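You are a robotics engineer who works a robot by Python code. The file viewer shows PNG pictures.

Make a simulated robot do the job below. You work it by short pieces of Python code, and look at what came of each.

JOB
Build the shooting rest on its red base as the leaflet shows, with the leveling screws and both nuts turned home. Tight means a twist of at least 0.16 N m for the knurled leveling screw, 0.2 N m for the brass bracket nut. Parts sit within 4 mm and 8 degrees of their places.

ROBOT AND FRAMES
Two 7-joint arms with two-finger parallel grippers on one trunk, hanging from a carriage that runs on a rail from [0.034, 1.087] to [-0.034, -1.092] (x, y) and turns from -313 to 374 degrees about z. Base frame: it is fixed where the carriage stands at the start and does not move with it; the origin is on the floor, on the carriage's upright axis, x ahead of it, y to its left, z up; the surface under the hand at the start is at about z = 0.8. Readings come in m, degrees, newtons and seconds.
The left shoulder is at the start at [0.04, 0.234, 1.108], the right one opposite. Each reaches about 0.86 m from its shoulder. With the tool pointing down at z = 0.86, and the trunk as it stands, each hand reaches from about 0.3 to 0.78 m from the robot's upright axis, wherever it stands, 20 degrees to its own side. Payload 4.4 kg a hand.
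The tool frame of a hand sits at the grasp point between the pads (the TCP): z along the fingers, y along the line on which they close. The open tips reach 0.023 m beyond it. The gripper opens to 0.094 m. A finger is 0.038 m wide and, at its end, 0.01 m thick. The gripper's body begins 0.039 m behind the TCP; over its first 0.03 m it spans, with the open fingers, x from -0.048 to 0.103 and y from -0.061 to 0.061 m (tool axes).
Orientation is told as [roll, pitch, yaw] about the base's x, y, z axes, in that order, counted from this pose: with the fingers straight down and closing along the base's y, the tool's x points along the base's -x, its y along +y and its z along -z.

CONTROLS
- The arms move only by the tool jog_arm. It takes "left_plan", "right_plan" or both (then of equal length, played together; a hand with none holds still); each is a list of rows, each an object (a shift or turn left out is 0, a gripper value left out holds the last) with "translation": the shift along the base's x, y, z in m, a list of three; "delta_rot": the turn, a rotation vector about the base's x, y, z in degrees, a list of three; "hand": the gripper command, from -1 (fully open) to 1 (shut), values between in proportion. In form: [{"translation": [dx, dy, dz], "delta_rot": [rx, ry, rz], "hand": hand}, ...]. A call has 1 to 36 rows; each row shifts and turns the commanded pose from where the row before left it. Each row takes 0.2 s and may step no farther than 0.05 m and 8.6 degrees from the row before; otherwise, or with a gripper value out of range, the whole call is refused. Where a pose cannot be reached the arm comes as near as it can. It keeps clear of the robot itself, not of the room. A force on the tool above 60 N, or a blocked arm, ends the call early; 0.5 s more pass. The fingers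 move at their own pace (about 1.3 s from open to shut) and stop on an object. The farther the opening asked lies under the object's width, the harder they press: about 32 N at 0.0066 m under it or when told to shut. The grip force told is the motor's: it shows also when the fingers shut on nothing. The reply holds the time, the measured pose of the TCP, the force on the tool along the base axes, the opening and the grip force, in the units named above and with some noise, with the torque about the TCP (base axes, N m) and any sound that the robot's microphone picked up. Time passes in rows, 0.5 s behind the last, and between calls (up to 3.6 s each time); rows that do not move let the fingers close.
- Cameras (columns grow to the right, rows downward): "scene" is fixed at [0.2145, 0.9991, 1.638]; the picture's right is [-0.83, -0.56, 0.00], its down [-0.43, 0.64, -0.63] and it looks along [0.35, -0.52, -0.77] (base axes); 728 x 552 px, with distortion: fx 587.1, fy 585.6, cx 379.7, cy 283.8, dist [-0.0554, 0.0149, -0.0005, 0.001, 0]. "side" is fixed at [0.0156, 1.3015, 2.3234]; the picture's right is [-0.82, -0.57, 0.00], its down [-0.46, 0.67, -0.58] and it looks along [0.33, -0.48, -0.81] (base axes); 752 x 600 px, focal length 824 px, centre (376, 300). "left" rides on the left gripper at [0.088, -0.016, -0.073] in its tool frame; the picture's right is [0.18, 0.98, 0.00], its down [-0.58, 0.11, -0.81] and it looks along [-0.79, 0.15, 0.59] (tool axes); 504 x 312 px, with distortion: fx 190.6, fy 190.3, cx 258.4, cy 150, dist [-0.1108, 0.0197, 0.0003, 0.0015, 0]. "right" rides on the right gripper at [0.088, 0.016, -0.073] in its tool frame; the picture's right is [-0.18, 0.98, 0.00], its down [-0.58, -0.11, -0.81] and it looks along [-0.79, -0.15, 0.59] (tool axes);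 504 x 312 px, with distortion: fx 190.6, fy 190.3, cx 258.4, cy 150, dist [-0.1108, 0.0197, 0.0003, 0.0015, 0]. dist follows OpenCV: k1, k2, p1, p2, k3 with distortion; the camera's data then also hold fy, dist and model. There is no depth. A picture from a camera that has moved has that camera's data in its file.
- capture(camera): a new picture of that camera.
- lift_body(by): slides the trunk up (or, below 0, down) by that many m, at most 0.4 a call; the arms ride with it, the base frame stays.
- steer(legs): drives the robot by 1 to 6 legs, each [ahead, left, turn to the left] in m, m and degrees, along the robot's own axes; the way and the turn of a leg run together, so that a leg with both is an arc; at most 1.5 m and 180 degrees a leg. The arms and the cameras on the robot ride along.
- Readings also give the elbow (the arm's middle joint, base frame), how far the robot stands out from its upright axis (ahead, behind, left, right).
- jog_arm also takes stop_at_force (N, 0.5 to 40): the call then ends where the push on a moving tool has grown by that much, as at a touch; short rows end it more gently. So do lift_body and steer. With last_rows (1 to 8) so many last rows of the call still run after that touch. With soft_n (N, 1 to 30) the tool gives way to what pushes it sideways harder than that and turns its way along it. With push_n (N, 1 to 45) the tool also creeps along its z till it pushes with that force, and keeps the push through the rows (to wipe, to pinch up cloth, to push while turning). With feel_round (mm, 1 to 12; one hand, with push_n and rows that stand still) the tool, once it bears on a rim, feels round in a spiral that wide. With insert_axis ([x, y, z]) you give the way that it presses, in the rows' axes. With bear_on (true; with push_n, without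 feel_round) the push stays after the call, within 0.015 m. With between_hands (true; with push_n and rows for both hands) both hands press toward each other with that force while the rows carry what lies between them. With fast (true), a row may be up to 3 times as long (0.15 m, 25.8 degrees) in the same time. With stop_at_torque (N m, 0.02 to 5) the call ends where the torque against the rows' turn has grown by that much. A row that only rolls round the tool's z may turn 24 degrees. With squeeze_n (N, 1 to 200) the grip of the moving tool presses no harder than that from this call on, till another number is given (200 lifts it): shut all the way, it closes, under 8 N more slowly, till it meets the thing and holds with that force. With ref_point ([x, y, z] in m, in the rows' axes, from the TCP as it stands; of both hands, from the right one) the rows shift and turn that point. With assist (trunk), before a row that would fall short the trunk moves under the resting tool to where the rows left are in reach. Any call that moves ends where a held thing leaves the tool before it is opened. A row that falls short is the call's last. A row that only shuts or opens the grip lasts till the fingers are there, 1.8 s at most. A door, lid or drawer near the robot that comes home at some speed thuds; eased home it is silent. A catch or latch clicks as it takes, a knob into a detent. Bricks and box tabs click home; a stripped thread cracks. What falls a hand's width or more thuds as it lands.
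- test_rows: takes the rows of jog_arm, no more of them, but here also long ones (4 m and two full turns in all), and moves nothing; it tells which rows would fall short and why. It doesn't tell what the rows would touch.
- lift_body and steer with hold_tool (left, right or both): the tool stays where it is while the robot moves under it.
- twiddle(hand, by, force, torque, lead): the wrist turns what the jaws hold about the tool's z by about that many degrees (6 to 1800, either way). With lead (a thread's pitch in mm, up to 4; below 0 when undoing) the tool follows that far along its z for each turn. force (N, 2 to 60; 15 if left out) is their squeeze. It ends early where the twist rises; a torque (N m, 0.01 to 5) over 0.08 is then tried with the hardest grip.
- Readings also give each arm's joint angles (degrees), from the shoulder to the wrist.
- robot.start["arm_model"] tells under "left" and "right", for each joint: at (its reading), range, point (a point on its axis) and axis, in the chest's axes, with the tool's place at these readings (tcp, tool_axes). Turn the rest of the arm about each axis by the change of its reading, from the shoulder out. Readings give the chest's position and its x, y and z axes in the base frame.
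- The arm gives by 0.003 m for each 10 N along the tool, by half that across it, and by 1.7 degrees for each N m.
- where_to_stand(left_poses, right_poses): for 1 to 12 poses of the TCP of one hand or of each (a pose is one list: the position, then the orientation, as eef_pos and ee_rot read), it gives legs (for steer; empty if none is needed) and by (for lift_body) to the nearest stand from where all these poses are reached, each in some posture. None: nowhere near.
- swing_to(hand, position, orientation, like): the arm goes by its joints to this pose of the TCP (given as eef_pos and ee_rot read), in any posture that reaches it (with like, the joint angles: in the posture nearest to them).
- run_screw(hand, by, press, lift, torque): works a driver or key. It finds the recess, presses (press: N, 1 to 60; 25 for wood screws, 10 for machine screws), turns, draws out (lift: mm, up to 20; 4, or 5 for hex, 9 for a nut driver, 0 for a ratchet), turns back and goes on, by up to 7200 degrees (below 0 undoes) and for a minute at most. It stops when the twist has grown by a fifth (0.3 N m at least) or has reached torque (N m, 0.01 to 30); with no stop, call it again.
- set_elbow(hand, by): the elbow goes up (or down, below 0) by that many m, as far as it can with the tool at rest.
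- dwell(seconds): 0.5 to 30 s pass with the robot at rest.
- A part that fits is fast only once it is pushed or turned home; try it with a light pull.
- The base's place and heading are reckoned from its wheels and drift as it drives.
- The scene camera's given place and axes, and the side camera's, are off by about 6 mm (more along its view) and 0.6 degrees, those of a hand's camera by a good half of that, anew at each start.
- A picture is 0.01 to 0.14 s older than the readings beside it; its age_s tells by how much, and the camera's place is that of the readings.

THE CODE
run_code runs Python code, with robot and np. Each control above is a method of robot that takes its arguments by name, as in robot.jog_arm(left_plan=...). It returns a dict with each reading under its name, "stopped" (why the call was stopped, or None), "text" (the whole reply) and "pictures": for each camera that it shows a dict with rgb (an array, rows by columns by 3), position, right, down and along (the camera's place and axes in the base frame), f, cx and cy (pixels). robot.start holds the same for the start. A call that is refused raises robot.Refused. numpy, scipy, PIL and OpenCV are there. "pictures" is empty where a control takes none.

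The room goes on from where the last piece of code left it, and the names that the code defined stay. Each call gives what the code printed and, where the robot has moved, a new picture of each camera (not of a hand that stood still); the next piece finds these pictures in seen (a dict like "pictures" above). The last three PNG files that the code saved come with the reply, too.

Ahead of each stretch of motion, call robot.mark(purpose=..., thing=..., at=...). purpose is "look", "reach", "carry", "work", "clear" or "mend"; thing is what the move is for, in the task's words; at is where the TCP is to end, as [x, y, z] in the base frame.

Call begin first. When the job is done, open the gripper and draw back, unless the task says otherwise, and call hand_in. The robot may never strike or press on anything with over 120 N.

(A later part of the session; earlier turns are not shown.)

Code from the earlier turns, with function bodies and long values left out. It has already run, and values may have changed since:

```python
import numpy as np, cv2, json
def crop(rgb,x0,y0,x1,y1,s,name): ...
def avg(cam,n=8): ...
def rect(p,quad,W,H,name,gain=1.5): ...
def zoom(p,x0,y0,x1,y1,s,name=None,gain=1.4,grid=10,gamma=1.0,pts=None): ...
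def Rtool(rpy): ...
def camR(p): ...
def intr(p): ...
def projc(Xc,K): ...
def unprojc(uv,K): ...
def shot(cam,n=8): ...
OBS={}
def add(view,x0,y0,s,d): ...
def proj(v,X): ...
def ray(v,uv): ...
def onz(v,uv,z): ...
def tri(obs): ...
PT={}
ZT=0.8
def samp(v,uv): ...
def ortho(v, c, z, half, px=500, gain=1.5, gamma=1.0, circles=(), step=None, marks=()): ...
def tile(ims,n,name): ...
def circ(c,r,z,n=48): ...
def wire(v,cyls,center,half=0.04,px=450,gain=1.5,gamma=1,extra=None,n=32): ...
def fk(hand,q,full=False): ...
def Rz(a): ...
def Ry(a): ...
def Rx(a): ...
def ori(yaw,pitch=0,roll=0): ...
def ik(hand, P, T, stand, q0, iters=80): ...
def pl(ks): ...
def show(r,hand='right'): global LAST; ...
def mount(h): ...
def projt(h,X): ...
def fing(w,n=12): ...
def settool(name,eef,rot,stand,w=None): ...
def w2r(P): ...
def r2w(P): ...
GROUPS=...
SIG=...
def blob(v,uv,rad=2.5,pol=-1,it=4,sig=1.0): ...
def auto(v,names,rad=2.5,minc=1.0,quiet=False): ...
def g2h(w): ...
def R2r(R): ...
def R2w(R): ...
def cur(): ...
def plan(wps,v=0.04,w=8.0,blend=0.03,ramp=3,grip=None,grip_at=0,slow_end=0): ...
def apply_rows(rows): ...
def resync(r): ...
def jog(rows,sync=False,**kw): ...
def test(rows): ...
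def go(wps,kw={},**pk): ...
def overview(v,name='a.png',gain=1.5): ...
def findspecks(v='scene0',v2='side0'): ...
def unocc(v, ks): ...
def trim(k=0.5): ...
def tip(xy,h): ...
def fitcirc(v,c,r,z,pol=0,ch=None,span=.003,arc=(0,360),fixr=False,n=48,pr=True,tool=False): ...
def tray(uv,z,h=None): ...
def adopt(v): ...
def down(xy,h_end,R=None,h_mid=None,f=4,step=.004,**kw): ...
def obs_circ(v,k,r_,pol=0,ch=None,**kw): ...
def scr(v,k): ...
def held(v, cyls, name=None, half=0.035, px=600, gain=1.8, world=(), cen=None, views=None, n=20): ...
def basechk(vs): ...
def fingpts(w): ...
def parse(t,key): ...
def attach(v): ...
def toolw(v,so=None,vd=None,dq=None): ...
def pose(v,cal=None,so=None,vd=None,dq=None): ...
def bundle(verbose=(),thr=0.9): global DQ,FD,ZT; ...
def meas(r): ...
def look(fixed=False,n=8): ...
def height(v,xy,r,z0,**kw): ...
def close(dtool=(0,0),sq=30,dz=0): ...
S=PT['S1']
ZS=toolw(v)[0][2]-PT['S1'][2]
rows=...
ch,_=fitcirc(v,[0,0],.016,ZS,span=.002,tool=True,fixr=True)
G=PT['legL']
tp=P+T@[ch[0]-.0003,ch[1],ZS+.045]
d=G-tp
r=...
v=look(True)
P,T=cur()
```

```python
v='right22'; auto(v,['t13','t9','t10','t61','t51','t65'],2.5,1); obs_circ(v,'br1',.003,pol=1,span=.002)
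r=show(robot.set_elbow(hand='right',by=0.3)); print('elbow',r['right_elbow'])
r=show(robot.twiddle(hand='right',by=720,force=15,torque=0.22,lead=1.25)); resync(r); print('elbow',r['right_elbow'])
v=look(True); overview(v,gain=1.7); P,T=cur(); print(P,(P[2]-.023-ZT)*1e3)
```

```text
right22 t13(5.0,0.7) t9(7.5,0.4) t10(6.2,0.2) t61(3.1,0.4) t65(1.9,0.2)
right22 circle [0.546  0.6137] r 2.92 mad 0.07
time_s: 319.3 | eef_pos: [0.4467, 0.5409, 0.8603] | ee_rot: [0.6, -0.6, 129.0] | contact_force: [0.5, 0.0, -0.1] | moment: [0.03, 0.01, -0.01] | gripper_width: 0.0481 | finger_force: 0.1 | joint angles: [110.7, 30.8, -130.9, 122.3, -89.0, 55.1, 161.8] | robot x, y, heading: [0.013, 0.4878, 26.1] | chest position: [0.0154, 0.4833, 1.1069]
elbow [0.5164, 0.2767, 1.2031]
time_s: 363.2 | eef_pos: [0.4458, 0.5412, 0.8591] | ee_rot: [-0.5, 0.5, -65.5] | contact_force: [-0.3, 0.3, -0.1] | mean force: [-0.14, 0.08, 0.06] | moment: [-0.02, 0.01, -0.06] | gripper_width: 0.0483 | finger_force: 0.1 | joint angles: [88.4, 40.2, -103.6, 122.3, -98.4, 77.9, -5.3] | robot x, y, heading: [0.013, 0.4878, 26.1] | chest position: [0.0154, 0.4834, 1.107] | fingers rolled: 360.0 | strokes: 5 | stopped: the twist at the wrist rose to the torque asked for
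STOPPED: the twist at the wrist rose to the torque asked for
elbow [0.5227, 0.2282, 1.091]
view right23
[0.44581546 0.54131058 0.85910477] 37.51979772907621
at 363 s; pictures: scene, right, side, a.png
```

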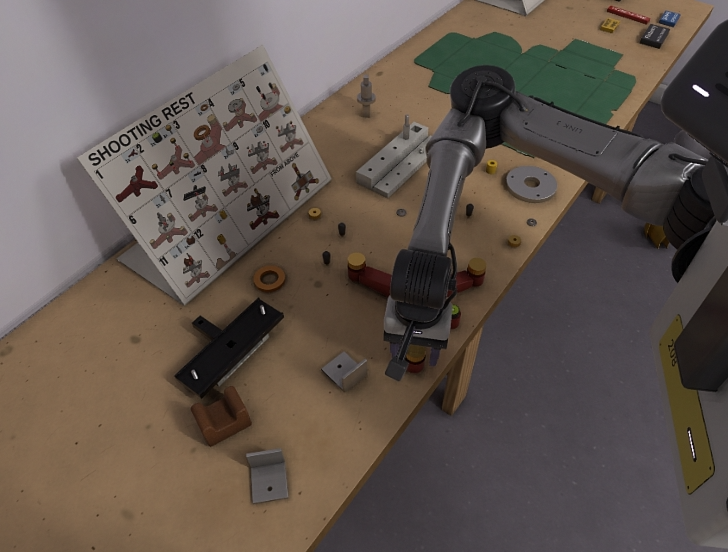

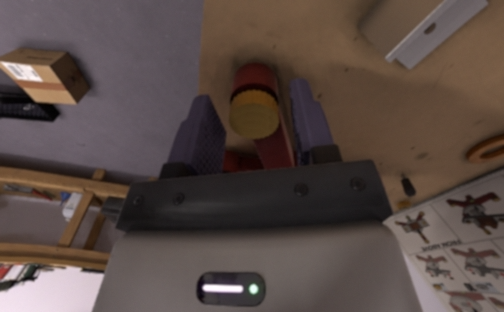

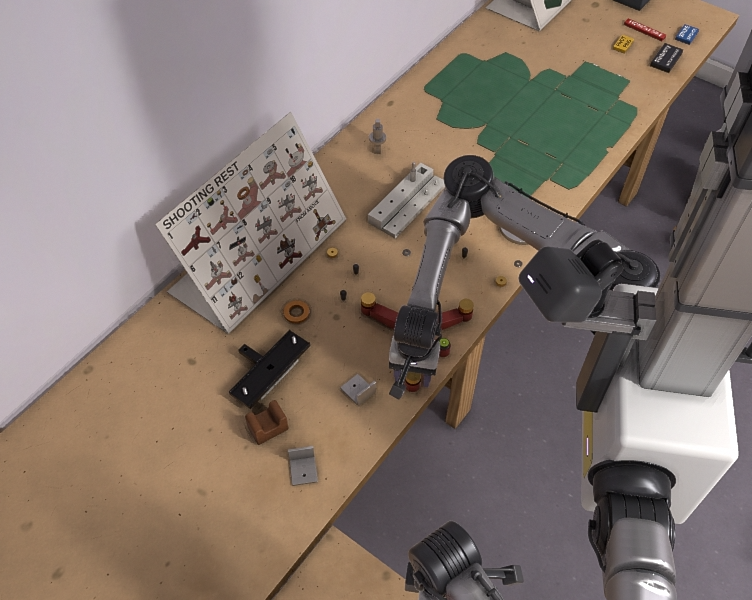

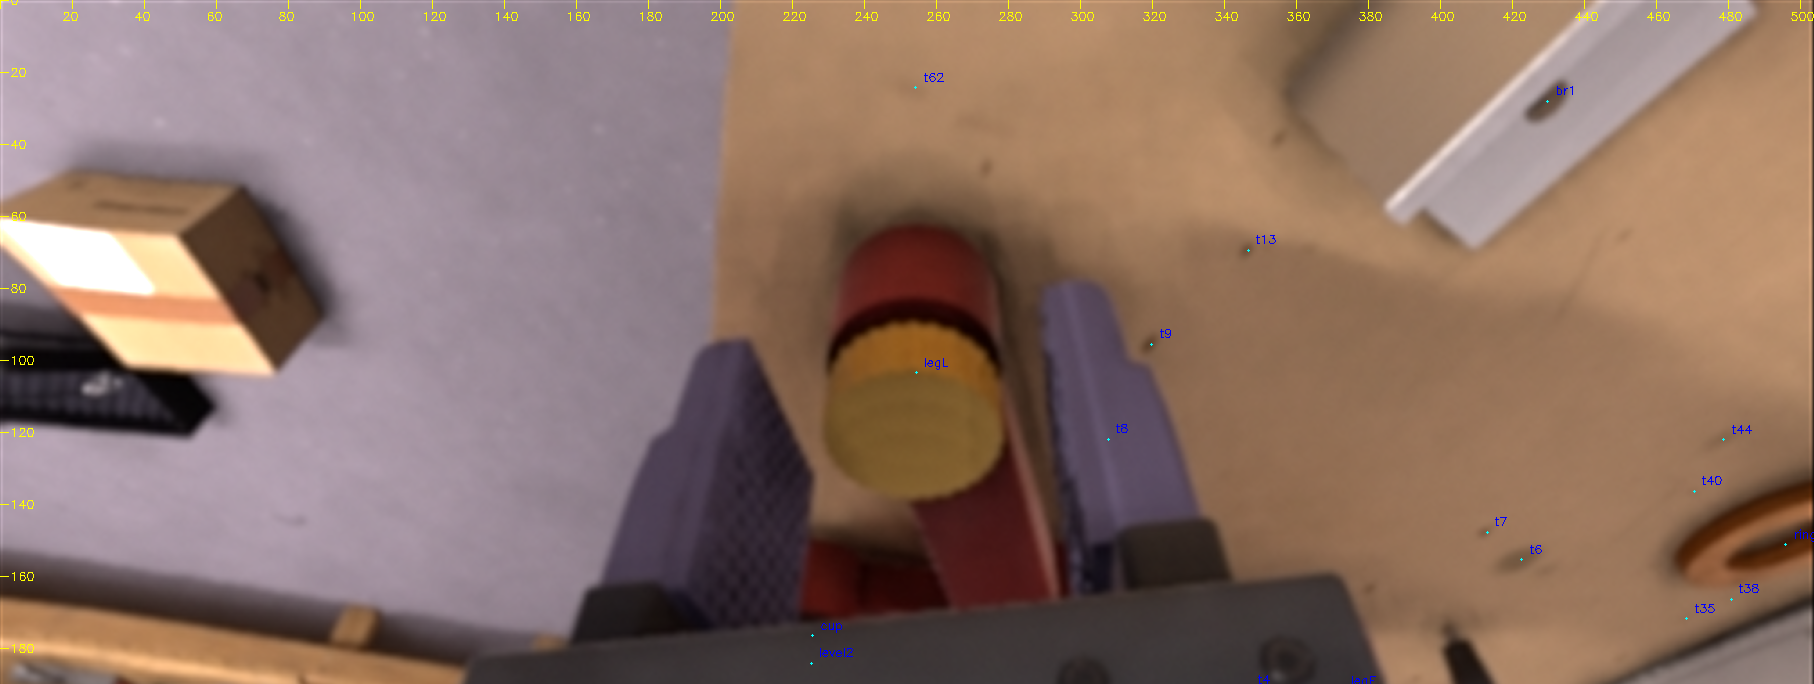

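```python
v='right23'; auto(v,['t13','t9','t7','t44','t62','t40'],2.5,1); OBS.pop(('right21','t6'),None)
bundle(); height(v,PT['legL'],.016,ZT+.048,span=.002)
adopt(v); P,T=cur(); S=PT['ring']
robot.mark(purpose='reach',thing='bronze ring',at=tip(S,.0015).tolist())
rows=plan([(tip(P,.095),T),(tip(S,.095),ori(-30)),tip(S,.05)],blend=.03,grip=.076,grip_at=.15,slow_end=1)
test(rows); r=jog(rows); v=look(True); overview(v); print('elbow',r['right_elbow'])
```

```text
right23 t13(5.2,0.5) t9(5.7,0.7) t7(4.1,0.7) t44(2.2,0.4) t62(1.5,1.0)
ZT 0.7986 cost 221.4 camR [3.1 2.3 2.5] [-0.03  0.21  0.18] DQ [-0.02 -0.    0.02 -0.    0.03 -0.03  0.01]
stand [ 0.3 -0.3] 0.06 last view d right23 [0.4 0.2 0. ] [ 0.   -0.03 -0.03]
right23 h 48.3 r 15.80 side off mm [0.3 0.1]
test: 13 every row is in reach
time_s: 366.3 | eef_pos: [0.7623, 0.5343, 0.8713] | ee_rot: [0.2, 0.2, -30.0] | contact_force: [-0.4, 0.7, 0.2] | moment: [0.04, -0.02, 0.01] | gripper_width: 0.0767 | finger_force: 0.1 | joint angles: [85.7, 27.7, -96.5, 50.5, -87.3, 80.9, -101.0] | right joints allow a turn about the tool's z of: [270.0, -70.0] | robot x, y, heading: [0.013, 0.4878, 26.1] | chest position: [0.0156, 0.4833, 1.1122]
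   meas-cmd mm [-0.6  0.6 -0.4] deg [0.33 0.09 0.05] world [0.7624 0.535  0.8712] tip h 49.6
view right24
elbow [0.5282, 0.3098, 1.0857]
at 366 s; pictures: scene, right, side, a.png
```

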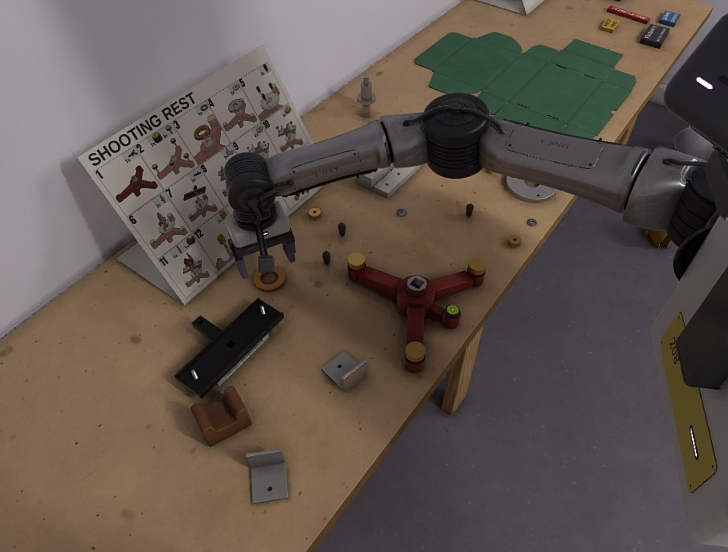

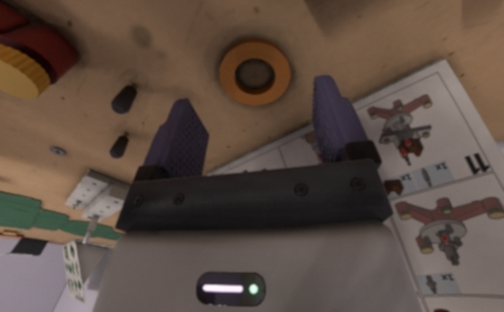

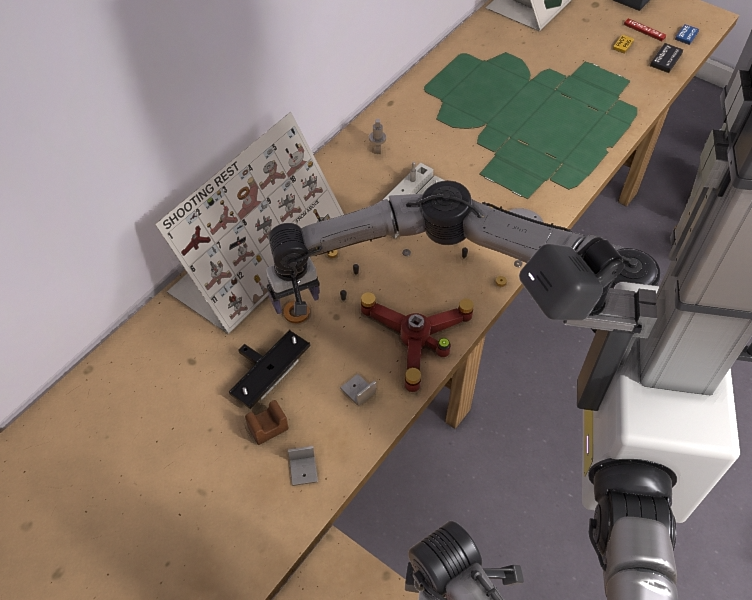

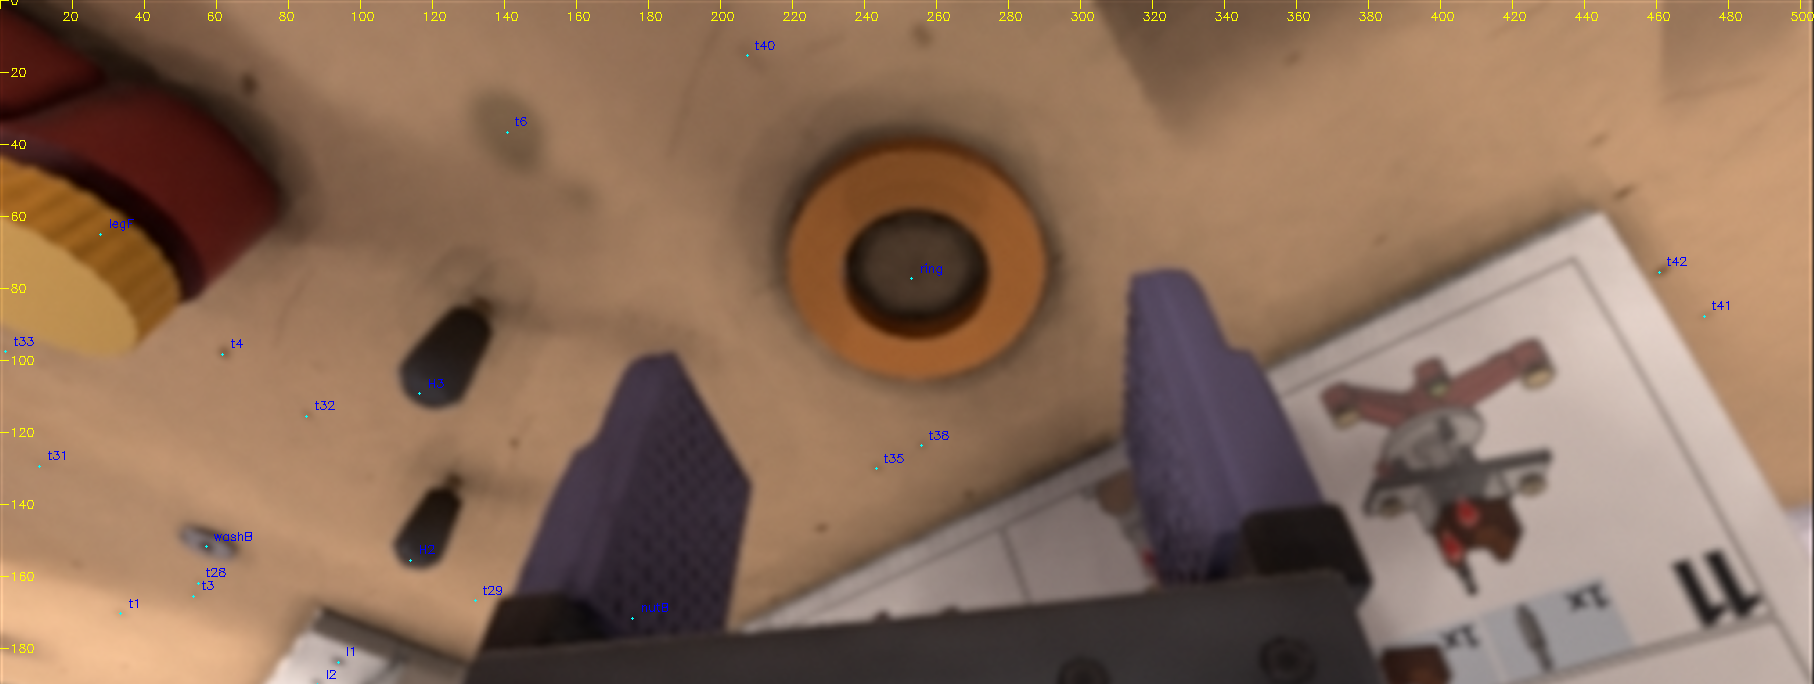

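```python
v='right24'; auto(v,['t4','t32','t31','t35','t38','t42','t41','t29','t1','l1'],2.5,1); add(v,0,0,3.6,dict(t6=(507,132),washB=(207,542),H3=(424,390),H2=(414,556)))
for vv in[v,'scene0','side0']: obs_circ(vv,'ring',.017,ch=(1,0,-1),pol=1,span=.0025)
for kk in[('right21','ring'),('left0','ring'),('right0','ring')]: OBS.pop(kk,None)
SIG['ring']=.3
bundle(['ring','washB','H2','H3']); S=PT['ring']
fitcirc(v,S,.029,S[2],ch=(1,0,-1),pol=-1,span=.002)
tile([wire(vv,[(S,.029,ZT,S[2]),(S,.017,ZT,S[2])],S,.04,600,n=24) for vv in(v,'scene1','side1')],3,'a.png')
```

```text
right24 t4(6.6,0.8) t32(2.9,0.5) t35(2.6,0.4) t38(1.9,0.4) t42(7.4,0.7) t41(2.4,0.7) t1(2.5,0.1) l1(8.3,0.2)
right24 circle [0.7637 0.5351] r 16.53 mad 0.07
scene0 circle [0.7632 0.535 ] r 16.50 mad 0.16
side0 circle [0.7632 0.5351] r 16.21 mad 0.19
ZT 0.7985 cost 228.5 camR [3.1 2.2 2.5] [-0.04  0.21  0.18] DQ [-0.02 -0.01  0.01 -0.02  0.04 -0.04 -0.  ]
stand [ 0.2 -0.4] 0.06 last view d right24 [-0.1 -0.3  0.2] [-0.03  0.04  0.02]
H2 [0.7182 0.3693 0.8318] h=33.2
H3 [0.6973 0.4451 0.8318] h=33.3
ring [0.7649 0.5335 0.8038] h=5.3
washB [0.6584 0.2472 0.8008] h=2.3
right24 circle [0.7649 0.5336] r 29.52 mad 0.15
at 366 s; pictures: a.png
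```

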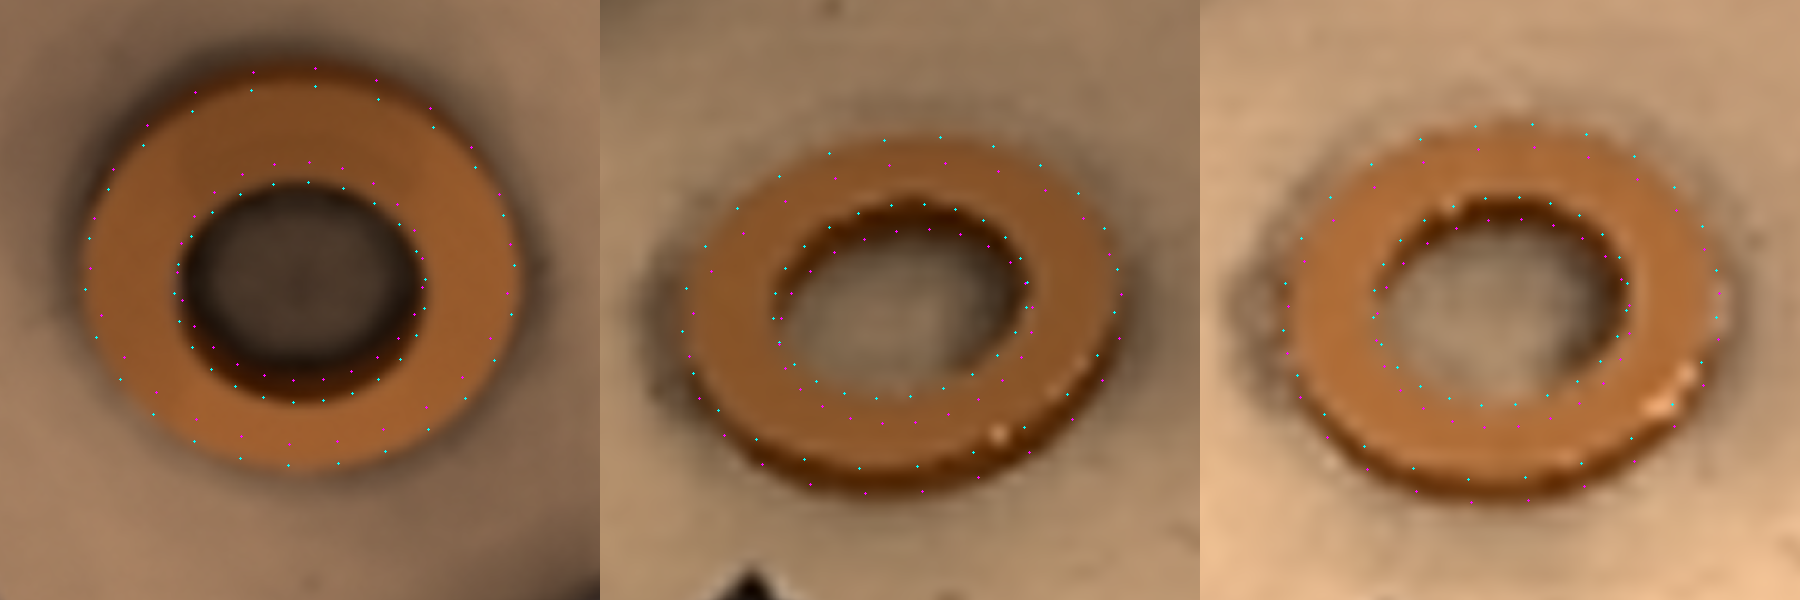

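```python
adopt(v); S=PT['ring']
def rows_to(wps,**k): return plan(wps,**k)
def touchdown(xy,R,h_fast,h_end,f=2.5,step=.0012,vfast=.005,**kw):
    rows=plan([(tip(xy,h_fast),R)],v=vfast,ramp=1); n=int(np.ceil((h_fast-h_end)/step))
    rows+=[{'translation':[0,0,-(h_fast-h_end)/n]} for i in range(n)]; assert len(rows)<=36,len(rows)
    return jog(rows,stop_at_force=f,**kw)
r=touchdown(S,ori(-30),.004,-.002)
v=look(); print(toolw(v)[0][2]-.023-ZT); overview(v)
```

```text
time_s: 369.7 | eef_pos: [0.764, 0.5308, 0.8233] | ee_rot: [0.0, -0.2, -30.1] | contact_force: [0.0, -0.3, 0.9] | moment: [0.01, 0.0, -0.01] | gripper_width: 0.0766 | finger_force: 0.0 | joint angles: [81.5, 26.0, -97.0, 46.5, -88.4, 77.0, -102.9] | right joints allow a turn about the tool's z of: [270.0, -60.0] | robot x, y, heading: [0.013, 0.4878, 26.1] | chest position: [0.0156, 0.4834, 1.1122] | stopped in row 15 (right hand): the force on the tool changed by as much as was asked; the commanded pose now lies on the row's line, as far along as the tool got
STOPPED: stopped in row 15 (right hand): the force on the tool changed by as much as was asked; the commanded pose now lies on the row's line, as far along as the tool got
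   meas-cmd mm [-0.8 -2.1  3.6] deg [-0.04 -0.16 -0.05] world [0.7641 0.5314 0.8232] tip h 1.6
view right25
0.0008571186069928904
at 370 s; pictures: scene, right, side, a.png
```

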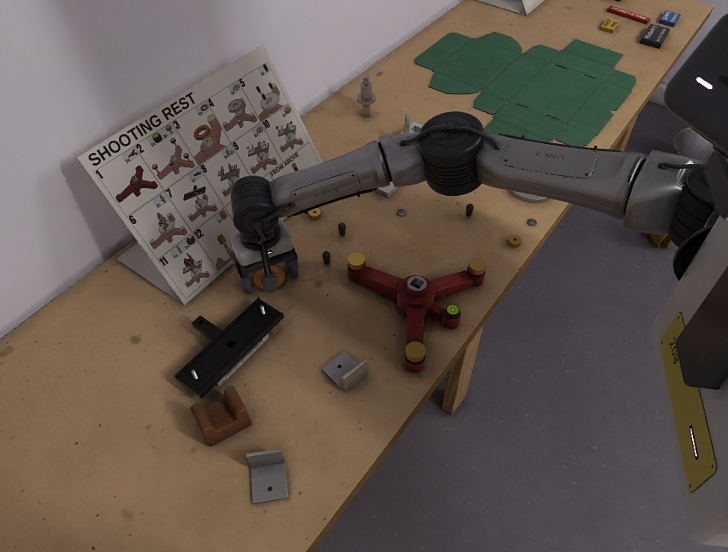

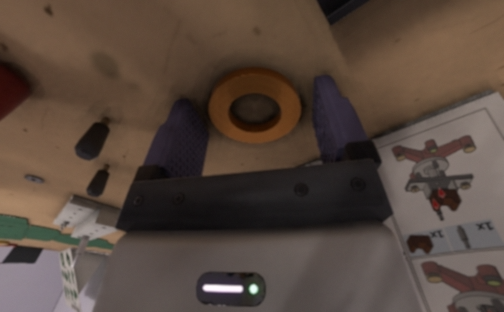

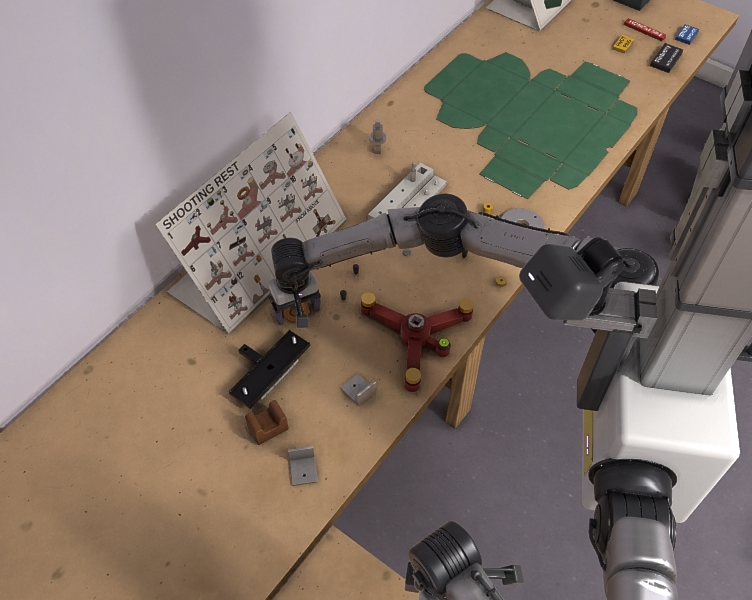

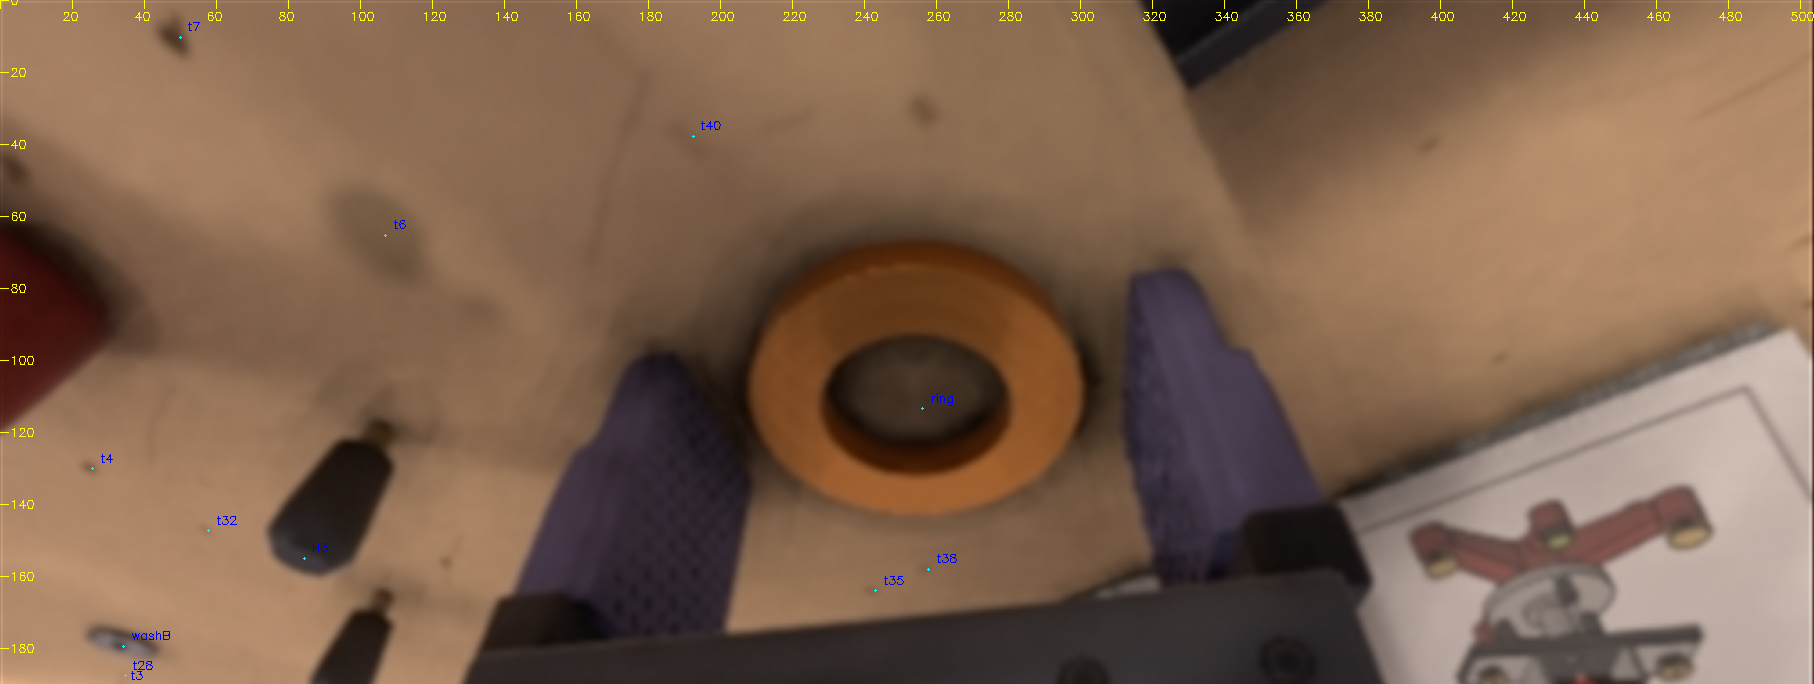

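```python
v='right25'; auto(v,['t4','t32','t35','t38','t7'],3,1); add(v,0,0,3.6,dict(t6=(377,235),washB=(122,641),H3=(302,557))); obs_circ(v,'ring',.017,ch=(1,0,-1),pol=1,span=.0025)
bundle(['ring','bsq']); HT=toolw(v)[0][2]-.023-ZT; print('touch h',HT); adopt(v)
r=close(dz=.0006); v=look(); ZR=toolw(v)[0][2]-PT['ring'][2]
c,_=fitcirc(v,[0,0],.017,ZR,ch=(1,0,-1),pol=1,span=.002,tool=True); print(ZR)
if .055<r['right_gripper_width']<.061:
    G=PT['bsq']; P,T=cur()
    robot.mark(purpose='carry',thing='bronze ring',at=tip(G,.046).tolist())
    rows=plan([tip(P,.095),(tip(G,.088),ori(-30))],blend=.035,slow_end=1); r=jog(rows); v=look(True); overview(v);print('elbow',r['right_elbow'])
```

```text
right25 t4(6.4,0.9) t32(2.5,0.9) t35(2.6,1.4) t38(1.9,1.3)
right25 circle [0.7648 0.532 ] r 17.21 mad 0.09
ZT 0.7986 cost 237.9 camR [3.1 2.2 2.5] [-0.05  0.21  0.18] DQ [-0.01 -0.01 -0.   -0.    0.04 -0.03  0.01]
stand [ 0.2 -0.5] 0.07 last view d right25 [0.5 0.8 0. ] [-0.11  0.01  0.06]
bsq [0.5106 0.4337 0.8613] h=62.7
ring [0.7636 0.5342 0.8061] h=7.5
touch h 0.0008073149821947734
time_s: 371.1 | eef_pos: [0.7639, 0.5308, 0.8237] | ee_rot: [0.0, -0.2, -30.1] | contact_force: [-0.1, -0.5, 0.6] | moment: [0.01, 0.02, 0.02] | gripper_width: 0.0559 | finger_force: 31.5 | joint angles: [81.6, 26.1, -96.9, 46.6, -88.4, 77.0, -102.9] | right joints allow a turn about the tool's z of: [270.0, -60.0] | robot x, y, heading: [0.013, 0.4878, 26.1] | chest position: [0.0156, 0.4834, 1.1122]
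   meas-cmd mm [-1.  -1.   0.5] deg [ 0.12  0.05 -0.1 ] world [0.764  0.5314 0.8235] tip h 1.9
view right26
right26 circle [ 0.002  -0.0002] r 16.70 mad 0.11
0.016740572491652617
time_s: 374.0 | eef_pos: [0.5097, 0.4341, 0.9102] | ee_rot: [0.0, 0.1, -30.2] | contact_force: [-1.1, 0.3, -1.3] | moment: [0.01, -0.03, 0.04] | gripper_width: 0.0559 | finger_force: 31.6 | joint angles: [88.5, 59.8, -96.6, 123.9, -94.9, 83.9, -59.3] | right joints allow a turn about the tool's z of: [230.0, -110.0] | robot x, y, heading: [0.013, 0.4878, 26.1] | chest position: [0.0153, 0.4838, 1.1192]
   meas-cmd mm [-0.8  0.6  0.5] deg [ 0.08  0.14 -0.14] world [0.5098 0.4343 0.9101] tip h 88.5
view right27
elbow [0.4834, 0.1119, 1.1098]
at 374 s; pictures: scene, right, side, a.png
```

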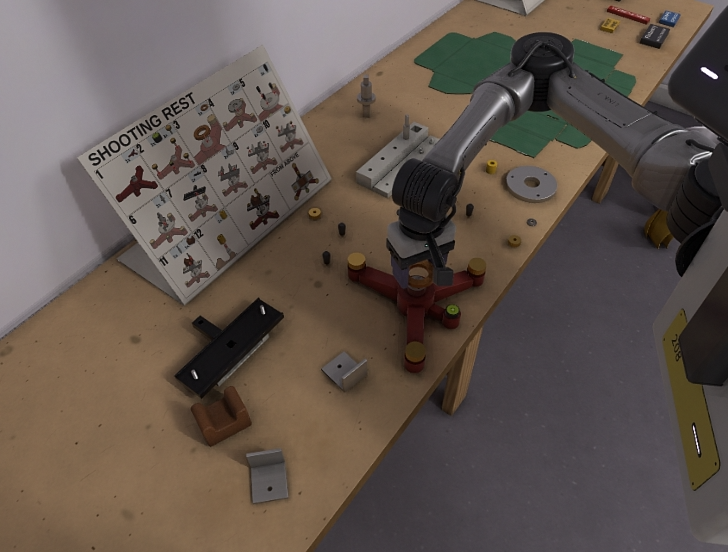

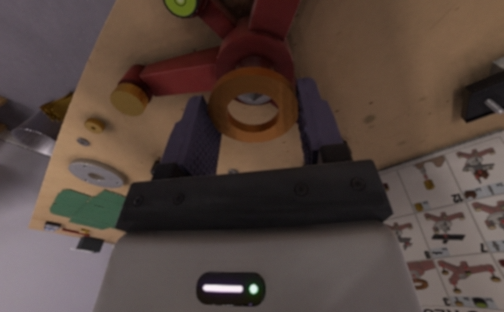

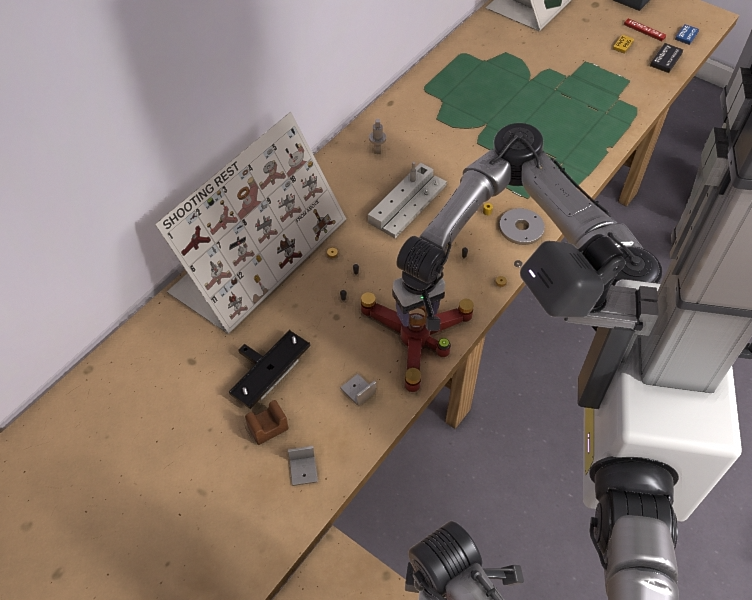

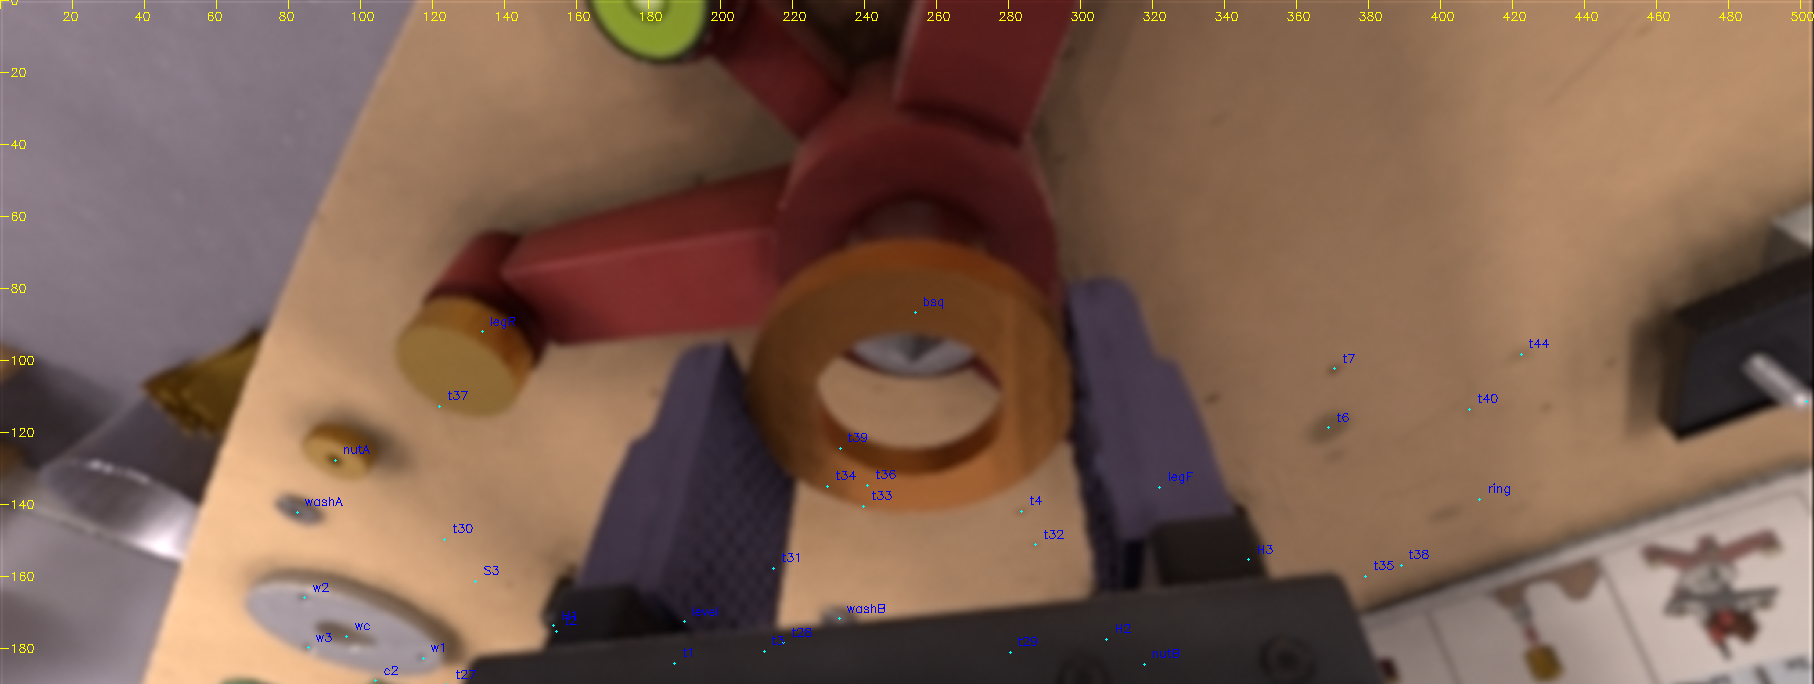

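```python
v='right27'; auto(v,['t7','t44','t35','t38','t30','t32','t40'],2.5,1); add(v,0,0,3.6,dict(t6=(1328,426),nutA=(334,459),washA=(298,509),w2=(305,596),w1=(423,656),washB=(841,618)))
obs_circ(v,'bsq',.0168,pol=-1,span=.002,arc=(-70,10),fixr=True); OBS.pop((v,'bsq'))
bundle(['bsq']); G=PT['bsq']
for zz in(ZR,ZR+.001): c,_=fitcirc(v,[0.002,0],.017,zz,ch=(1,0,-1),pol=0,span=.0015,tool=True)
ZB=.023+HT+.0006-HT  # ring bottom in tool z (tips were 0.6 mm over the bench)
cb,rb=fitcirc(v,[0.002,0],.017,ZB,ch=(0,0,1),pol=-1,span=.0015,tool=True,arc=(120,240),fixr=True)
cb,rb=fitcirc(v,[0.002,0],.029,ZB,ch=(0,1,0),pol=-1,span=.0015,tool=True,arc=(-50,50),fixr=True)
c,_=fitcirc(v,[0.002,0],.017,ZR,ch=(1,0,-1),pol=0,span=.0015,tool=True)
held(v,[(*c,.029,ZR),(*c,.017,ZR),(*c,.029,ZB),(*c,.017,ZB)],'a.png',.04,world=[(G,.0168,G[2])],n=24)
P,T=toolw(v); tp=P+T@[*c,ZB]; print(tp,G,(G-tp)*1e3)
```

```text
right27 t7(5.2,0.4) t44(2.4,0.3) t32(1.6,0.3) t40(1.2,0.6)
right27 circle [0.5106 0.4347] r 16.80 mad 0.15
ZT 0.7986 cost 245.8 camR [3.1 2.2 2.4] [-0.06  0.2   0.18] DQ [-0.01 -0.01 -0.   -0.01  0.04 -0.03  0.01]
stand [ 0.3 -0.5] 0.07 last view d right27 [-0.1  0.3  0.1] [-0.07  0.02  0.03]
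bsq [0.5106 0.4337 0.8613] h=62.7
right27 circle [ 0.0022 -0.0004] r 16.98 mad 0.18
right27 circle [ 0.0012 -0.0007] r 17.15 mad 0.20
right27 circle [ 0.0026 -0.0002] r 17.00 mad 0.07
right27 circle [ 0.0024 -0.0001] r 29.00 mad 0.07
right27 circle [ 0.0022 -0.0004] r 16.98 mad 0.18
[0.50877438 0.43450536 0.88658353] [0.51062716 0.43367312 0.86128457] [  1.8527798   -0.83224444 -25.29896287]
at 374 s; pictures: a.png
```

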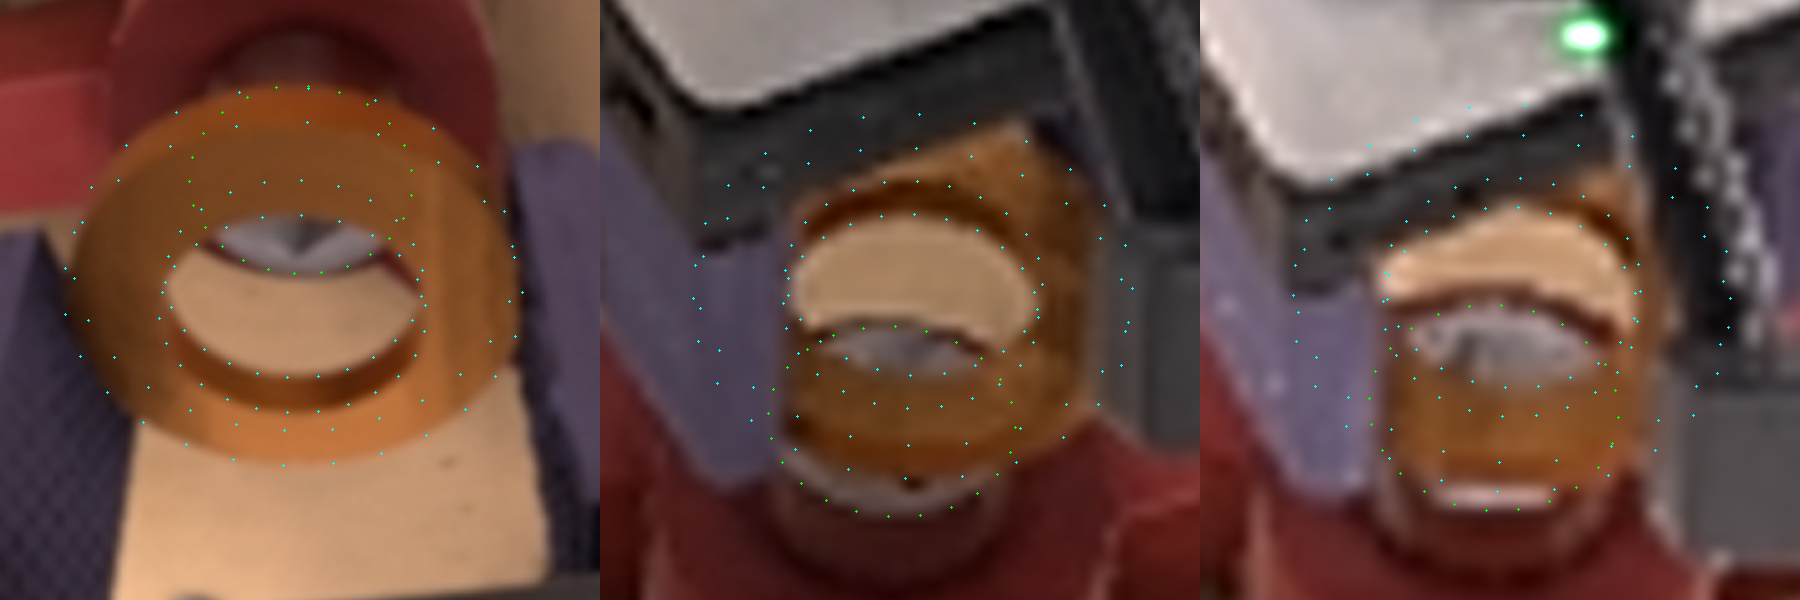

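```python
adopt(v); P,T=cur()
r=down(P[:2]+(G-tp)[:2],.040,ori(-30),.070,f=3)
v=look(True); overview(v,gain=2)
```

```text
time_s: 377.1 | eef_pos: [0.5131, 0.4326, 0.8692] | ee_rot: [-0.1, 0.2, -30.0] | contact_force: [0.8, 0.7, 0.0] | moment: [-0.06, -0.04, 0.02] | gripper_width: 0.0559 | finger_force: 31.4 | joint angles: [83.9, 59.2, -98.3, 122.2, -99.8, 80.3, -59.6] | right joints allow a turn about the tool's z of: [230.0, -110.0] | robot x, y, heading: [0.013, 0.4878, 26.1] | chest position: [0.0154, 0.4838, 1.1192] | stopped in row 13 (right hand): the force on the tool changed by as much as was asked; the commanded pose now lies on the row's line, as far along as the tool got
STOPPED: stopped in row 13 (right hand): the force on the tool changed by as much as was asked; the commanded pose now lies on the row's line, as far along as the tool got
   meas-cmd mm [ 0.5 -0.2  7.5] deg [0.04 0.28 0.06] world [0.5132 0.4328 0.8691] tip h 47.5
view right28
at 377 s; pictures: scene, right, side, a.png
```

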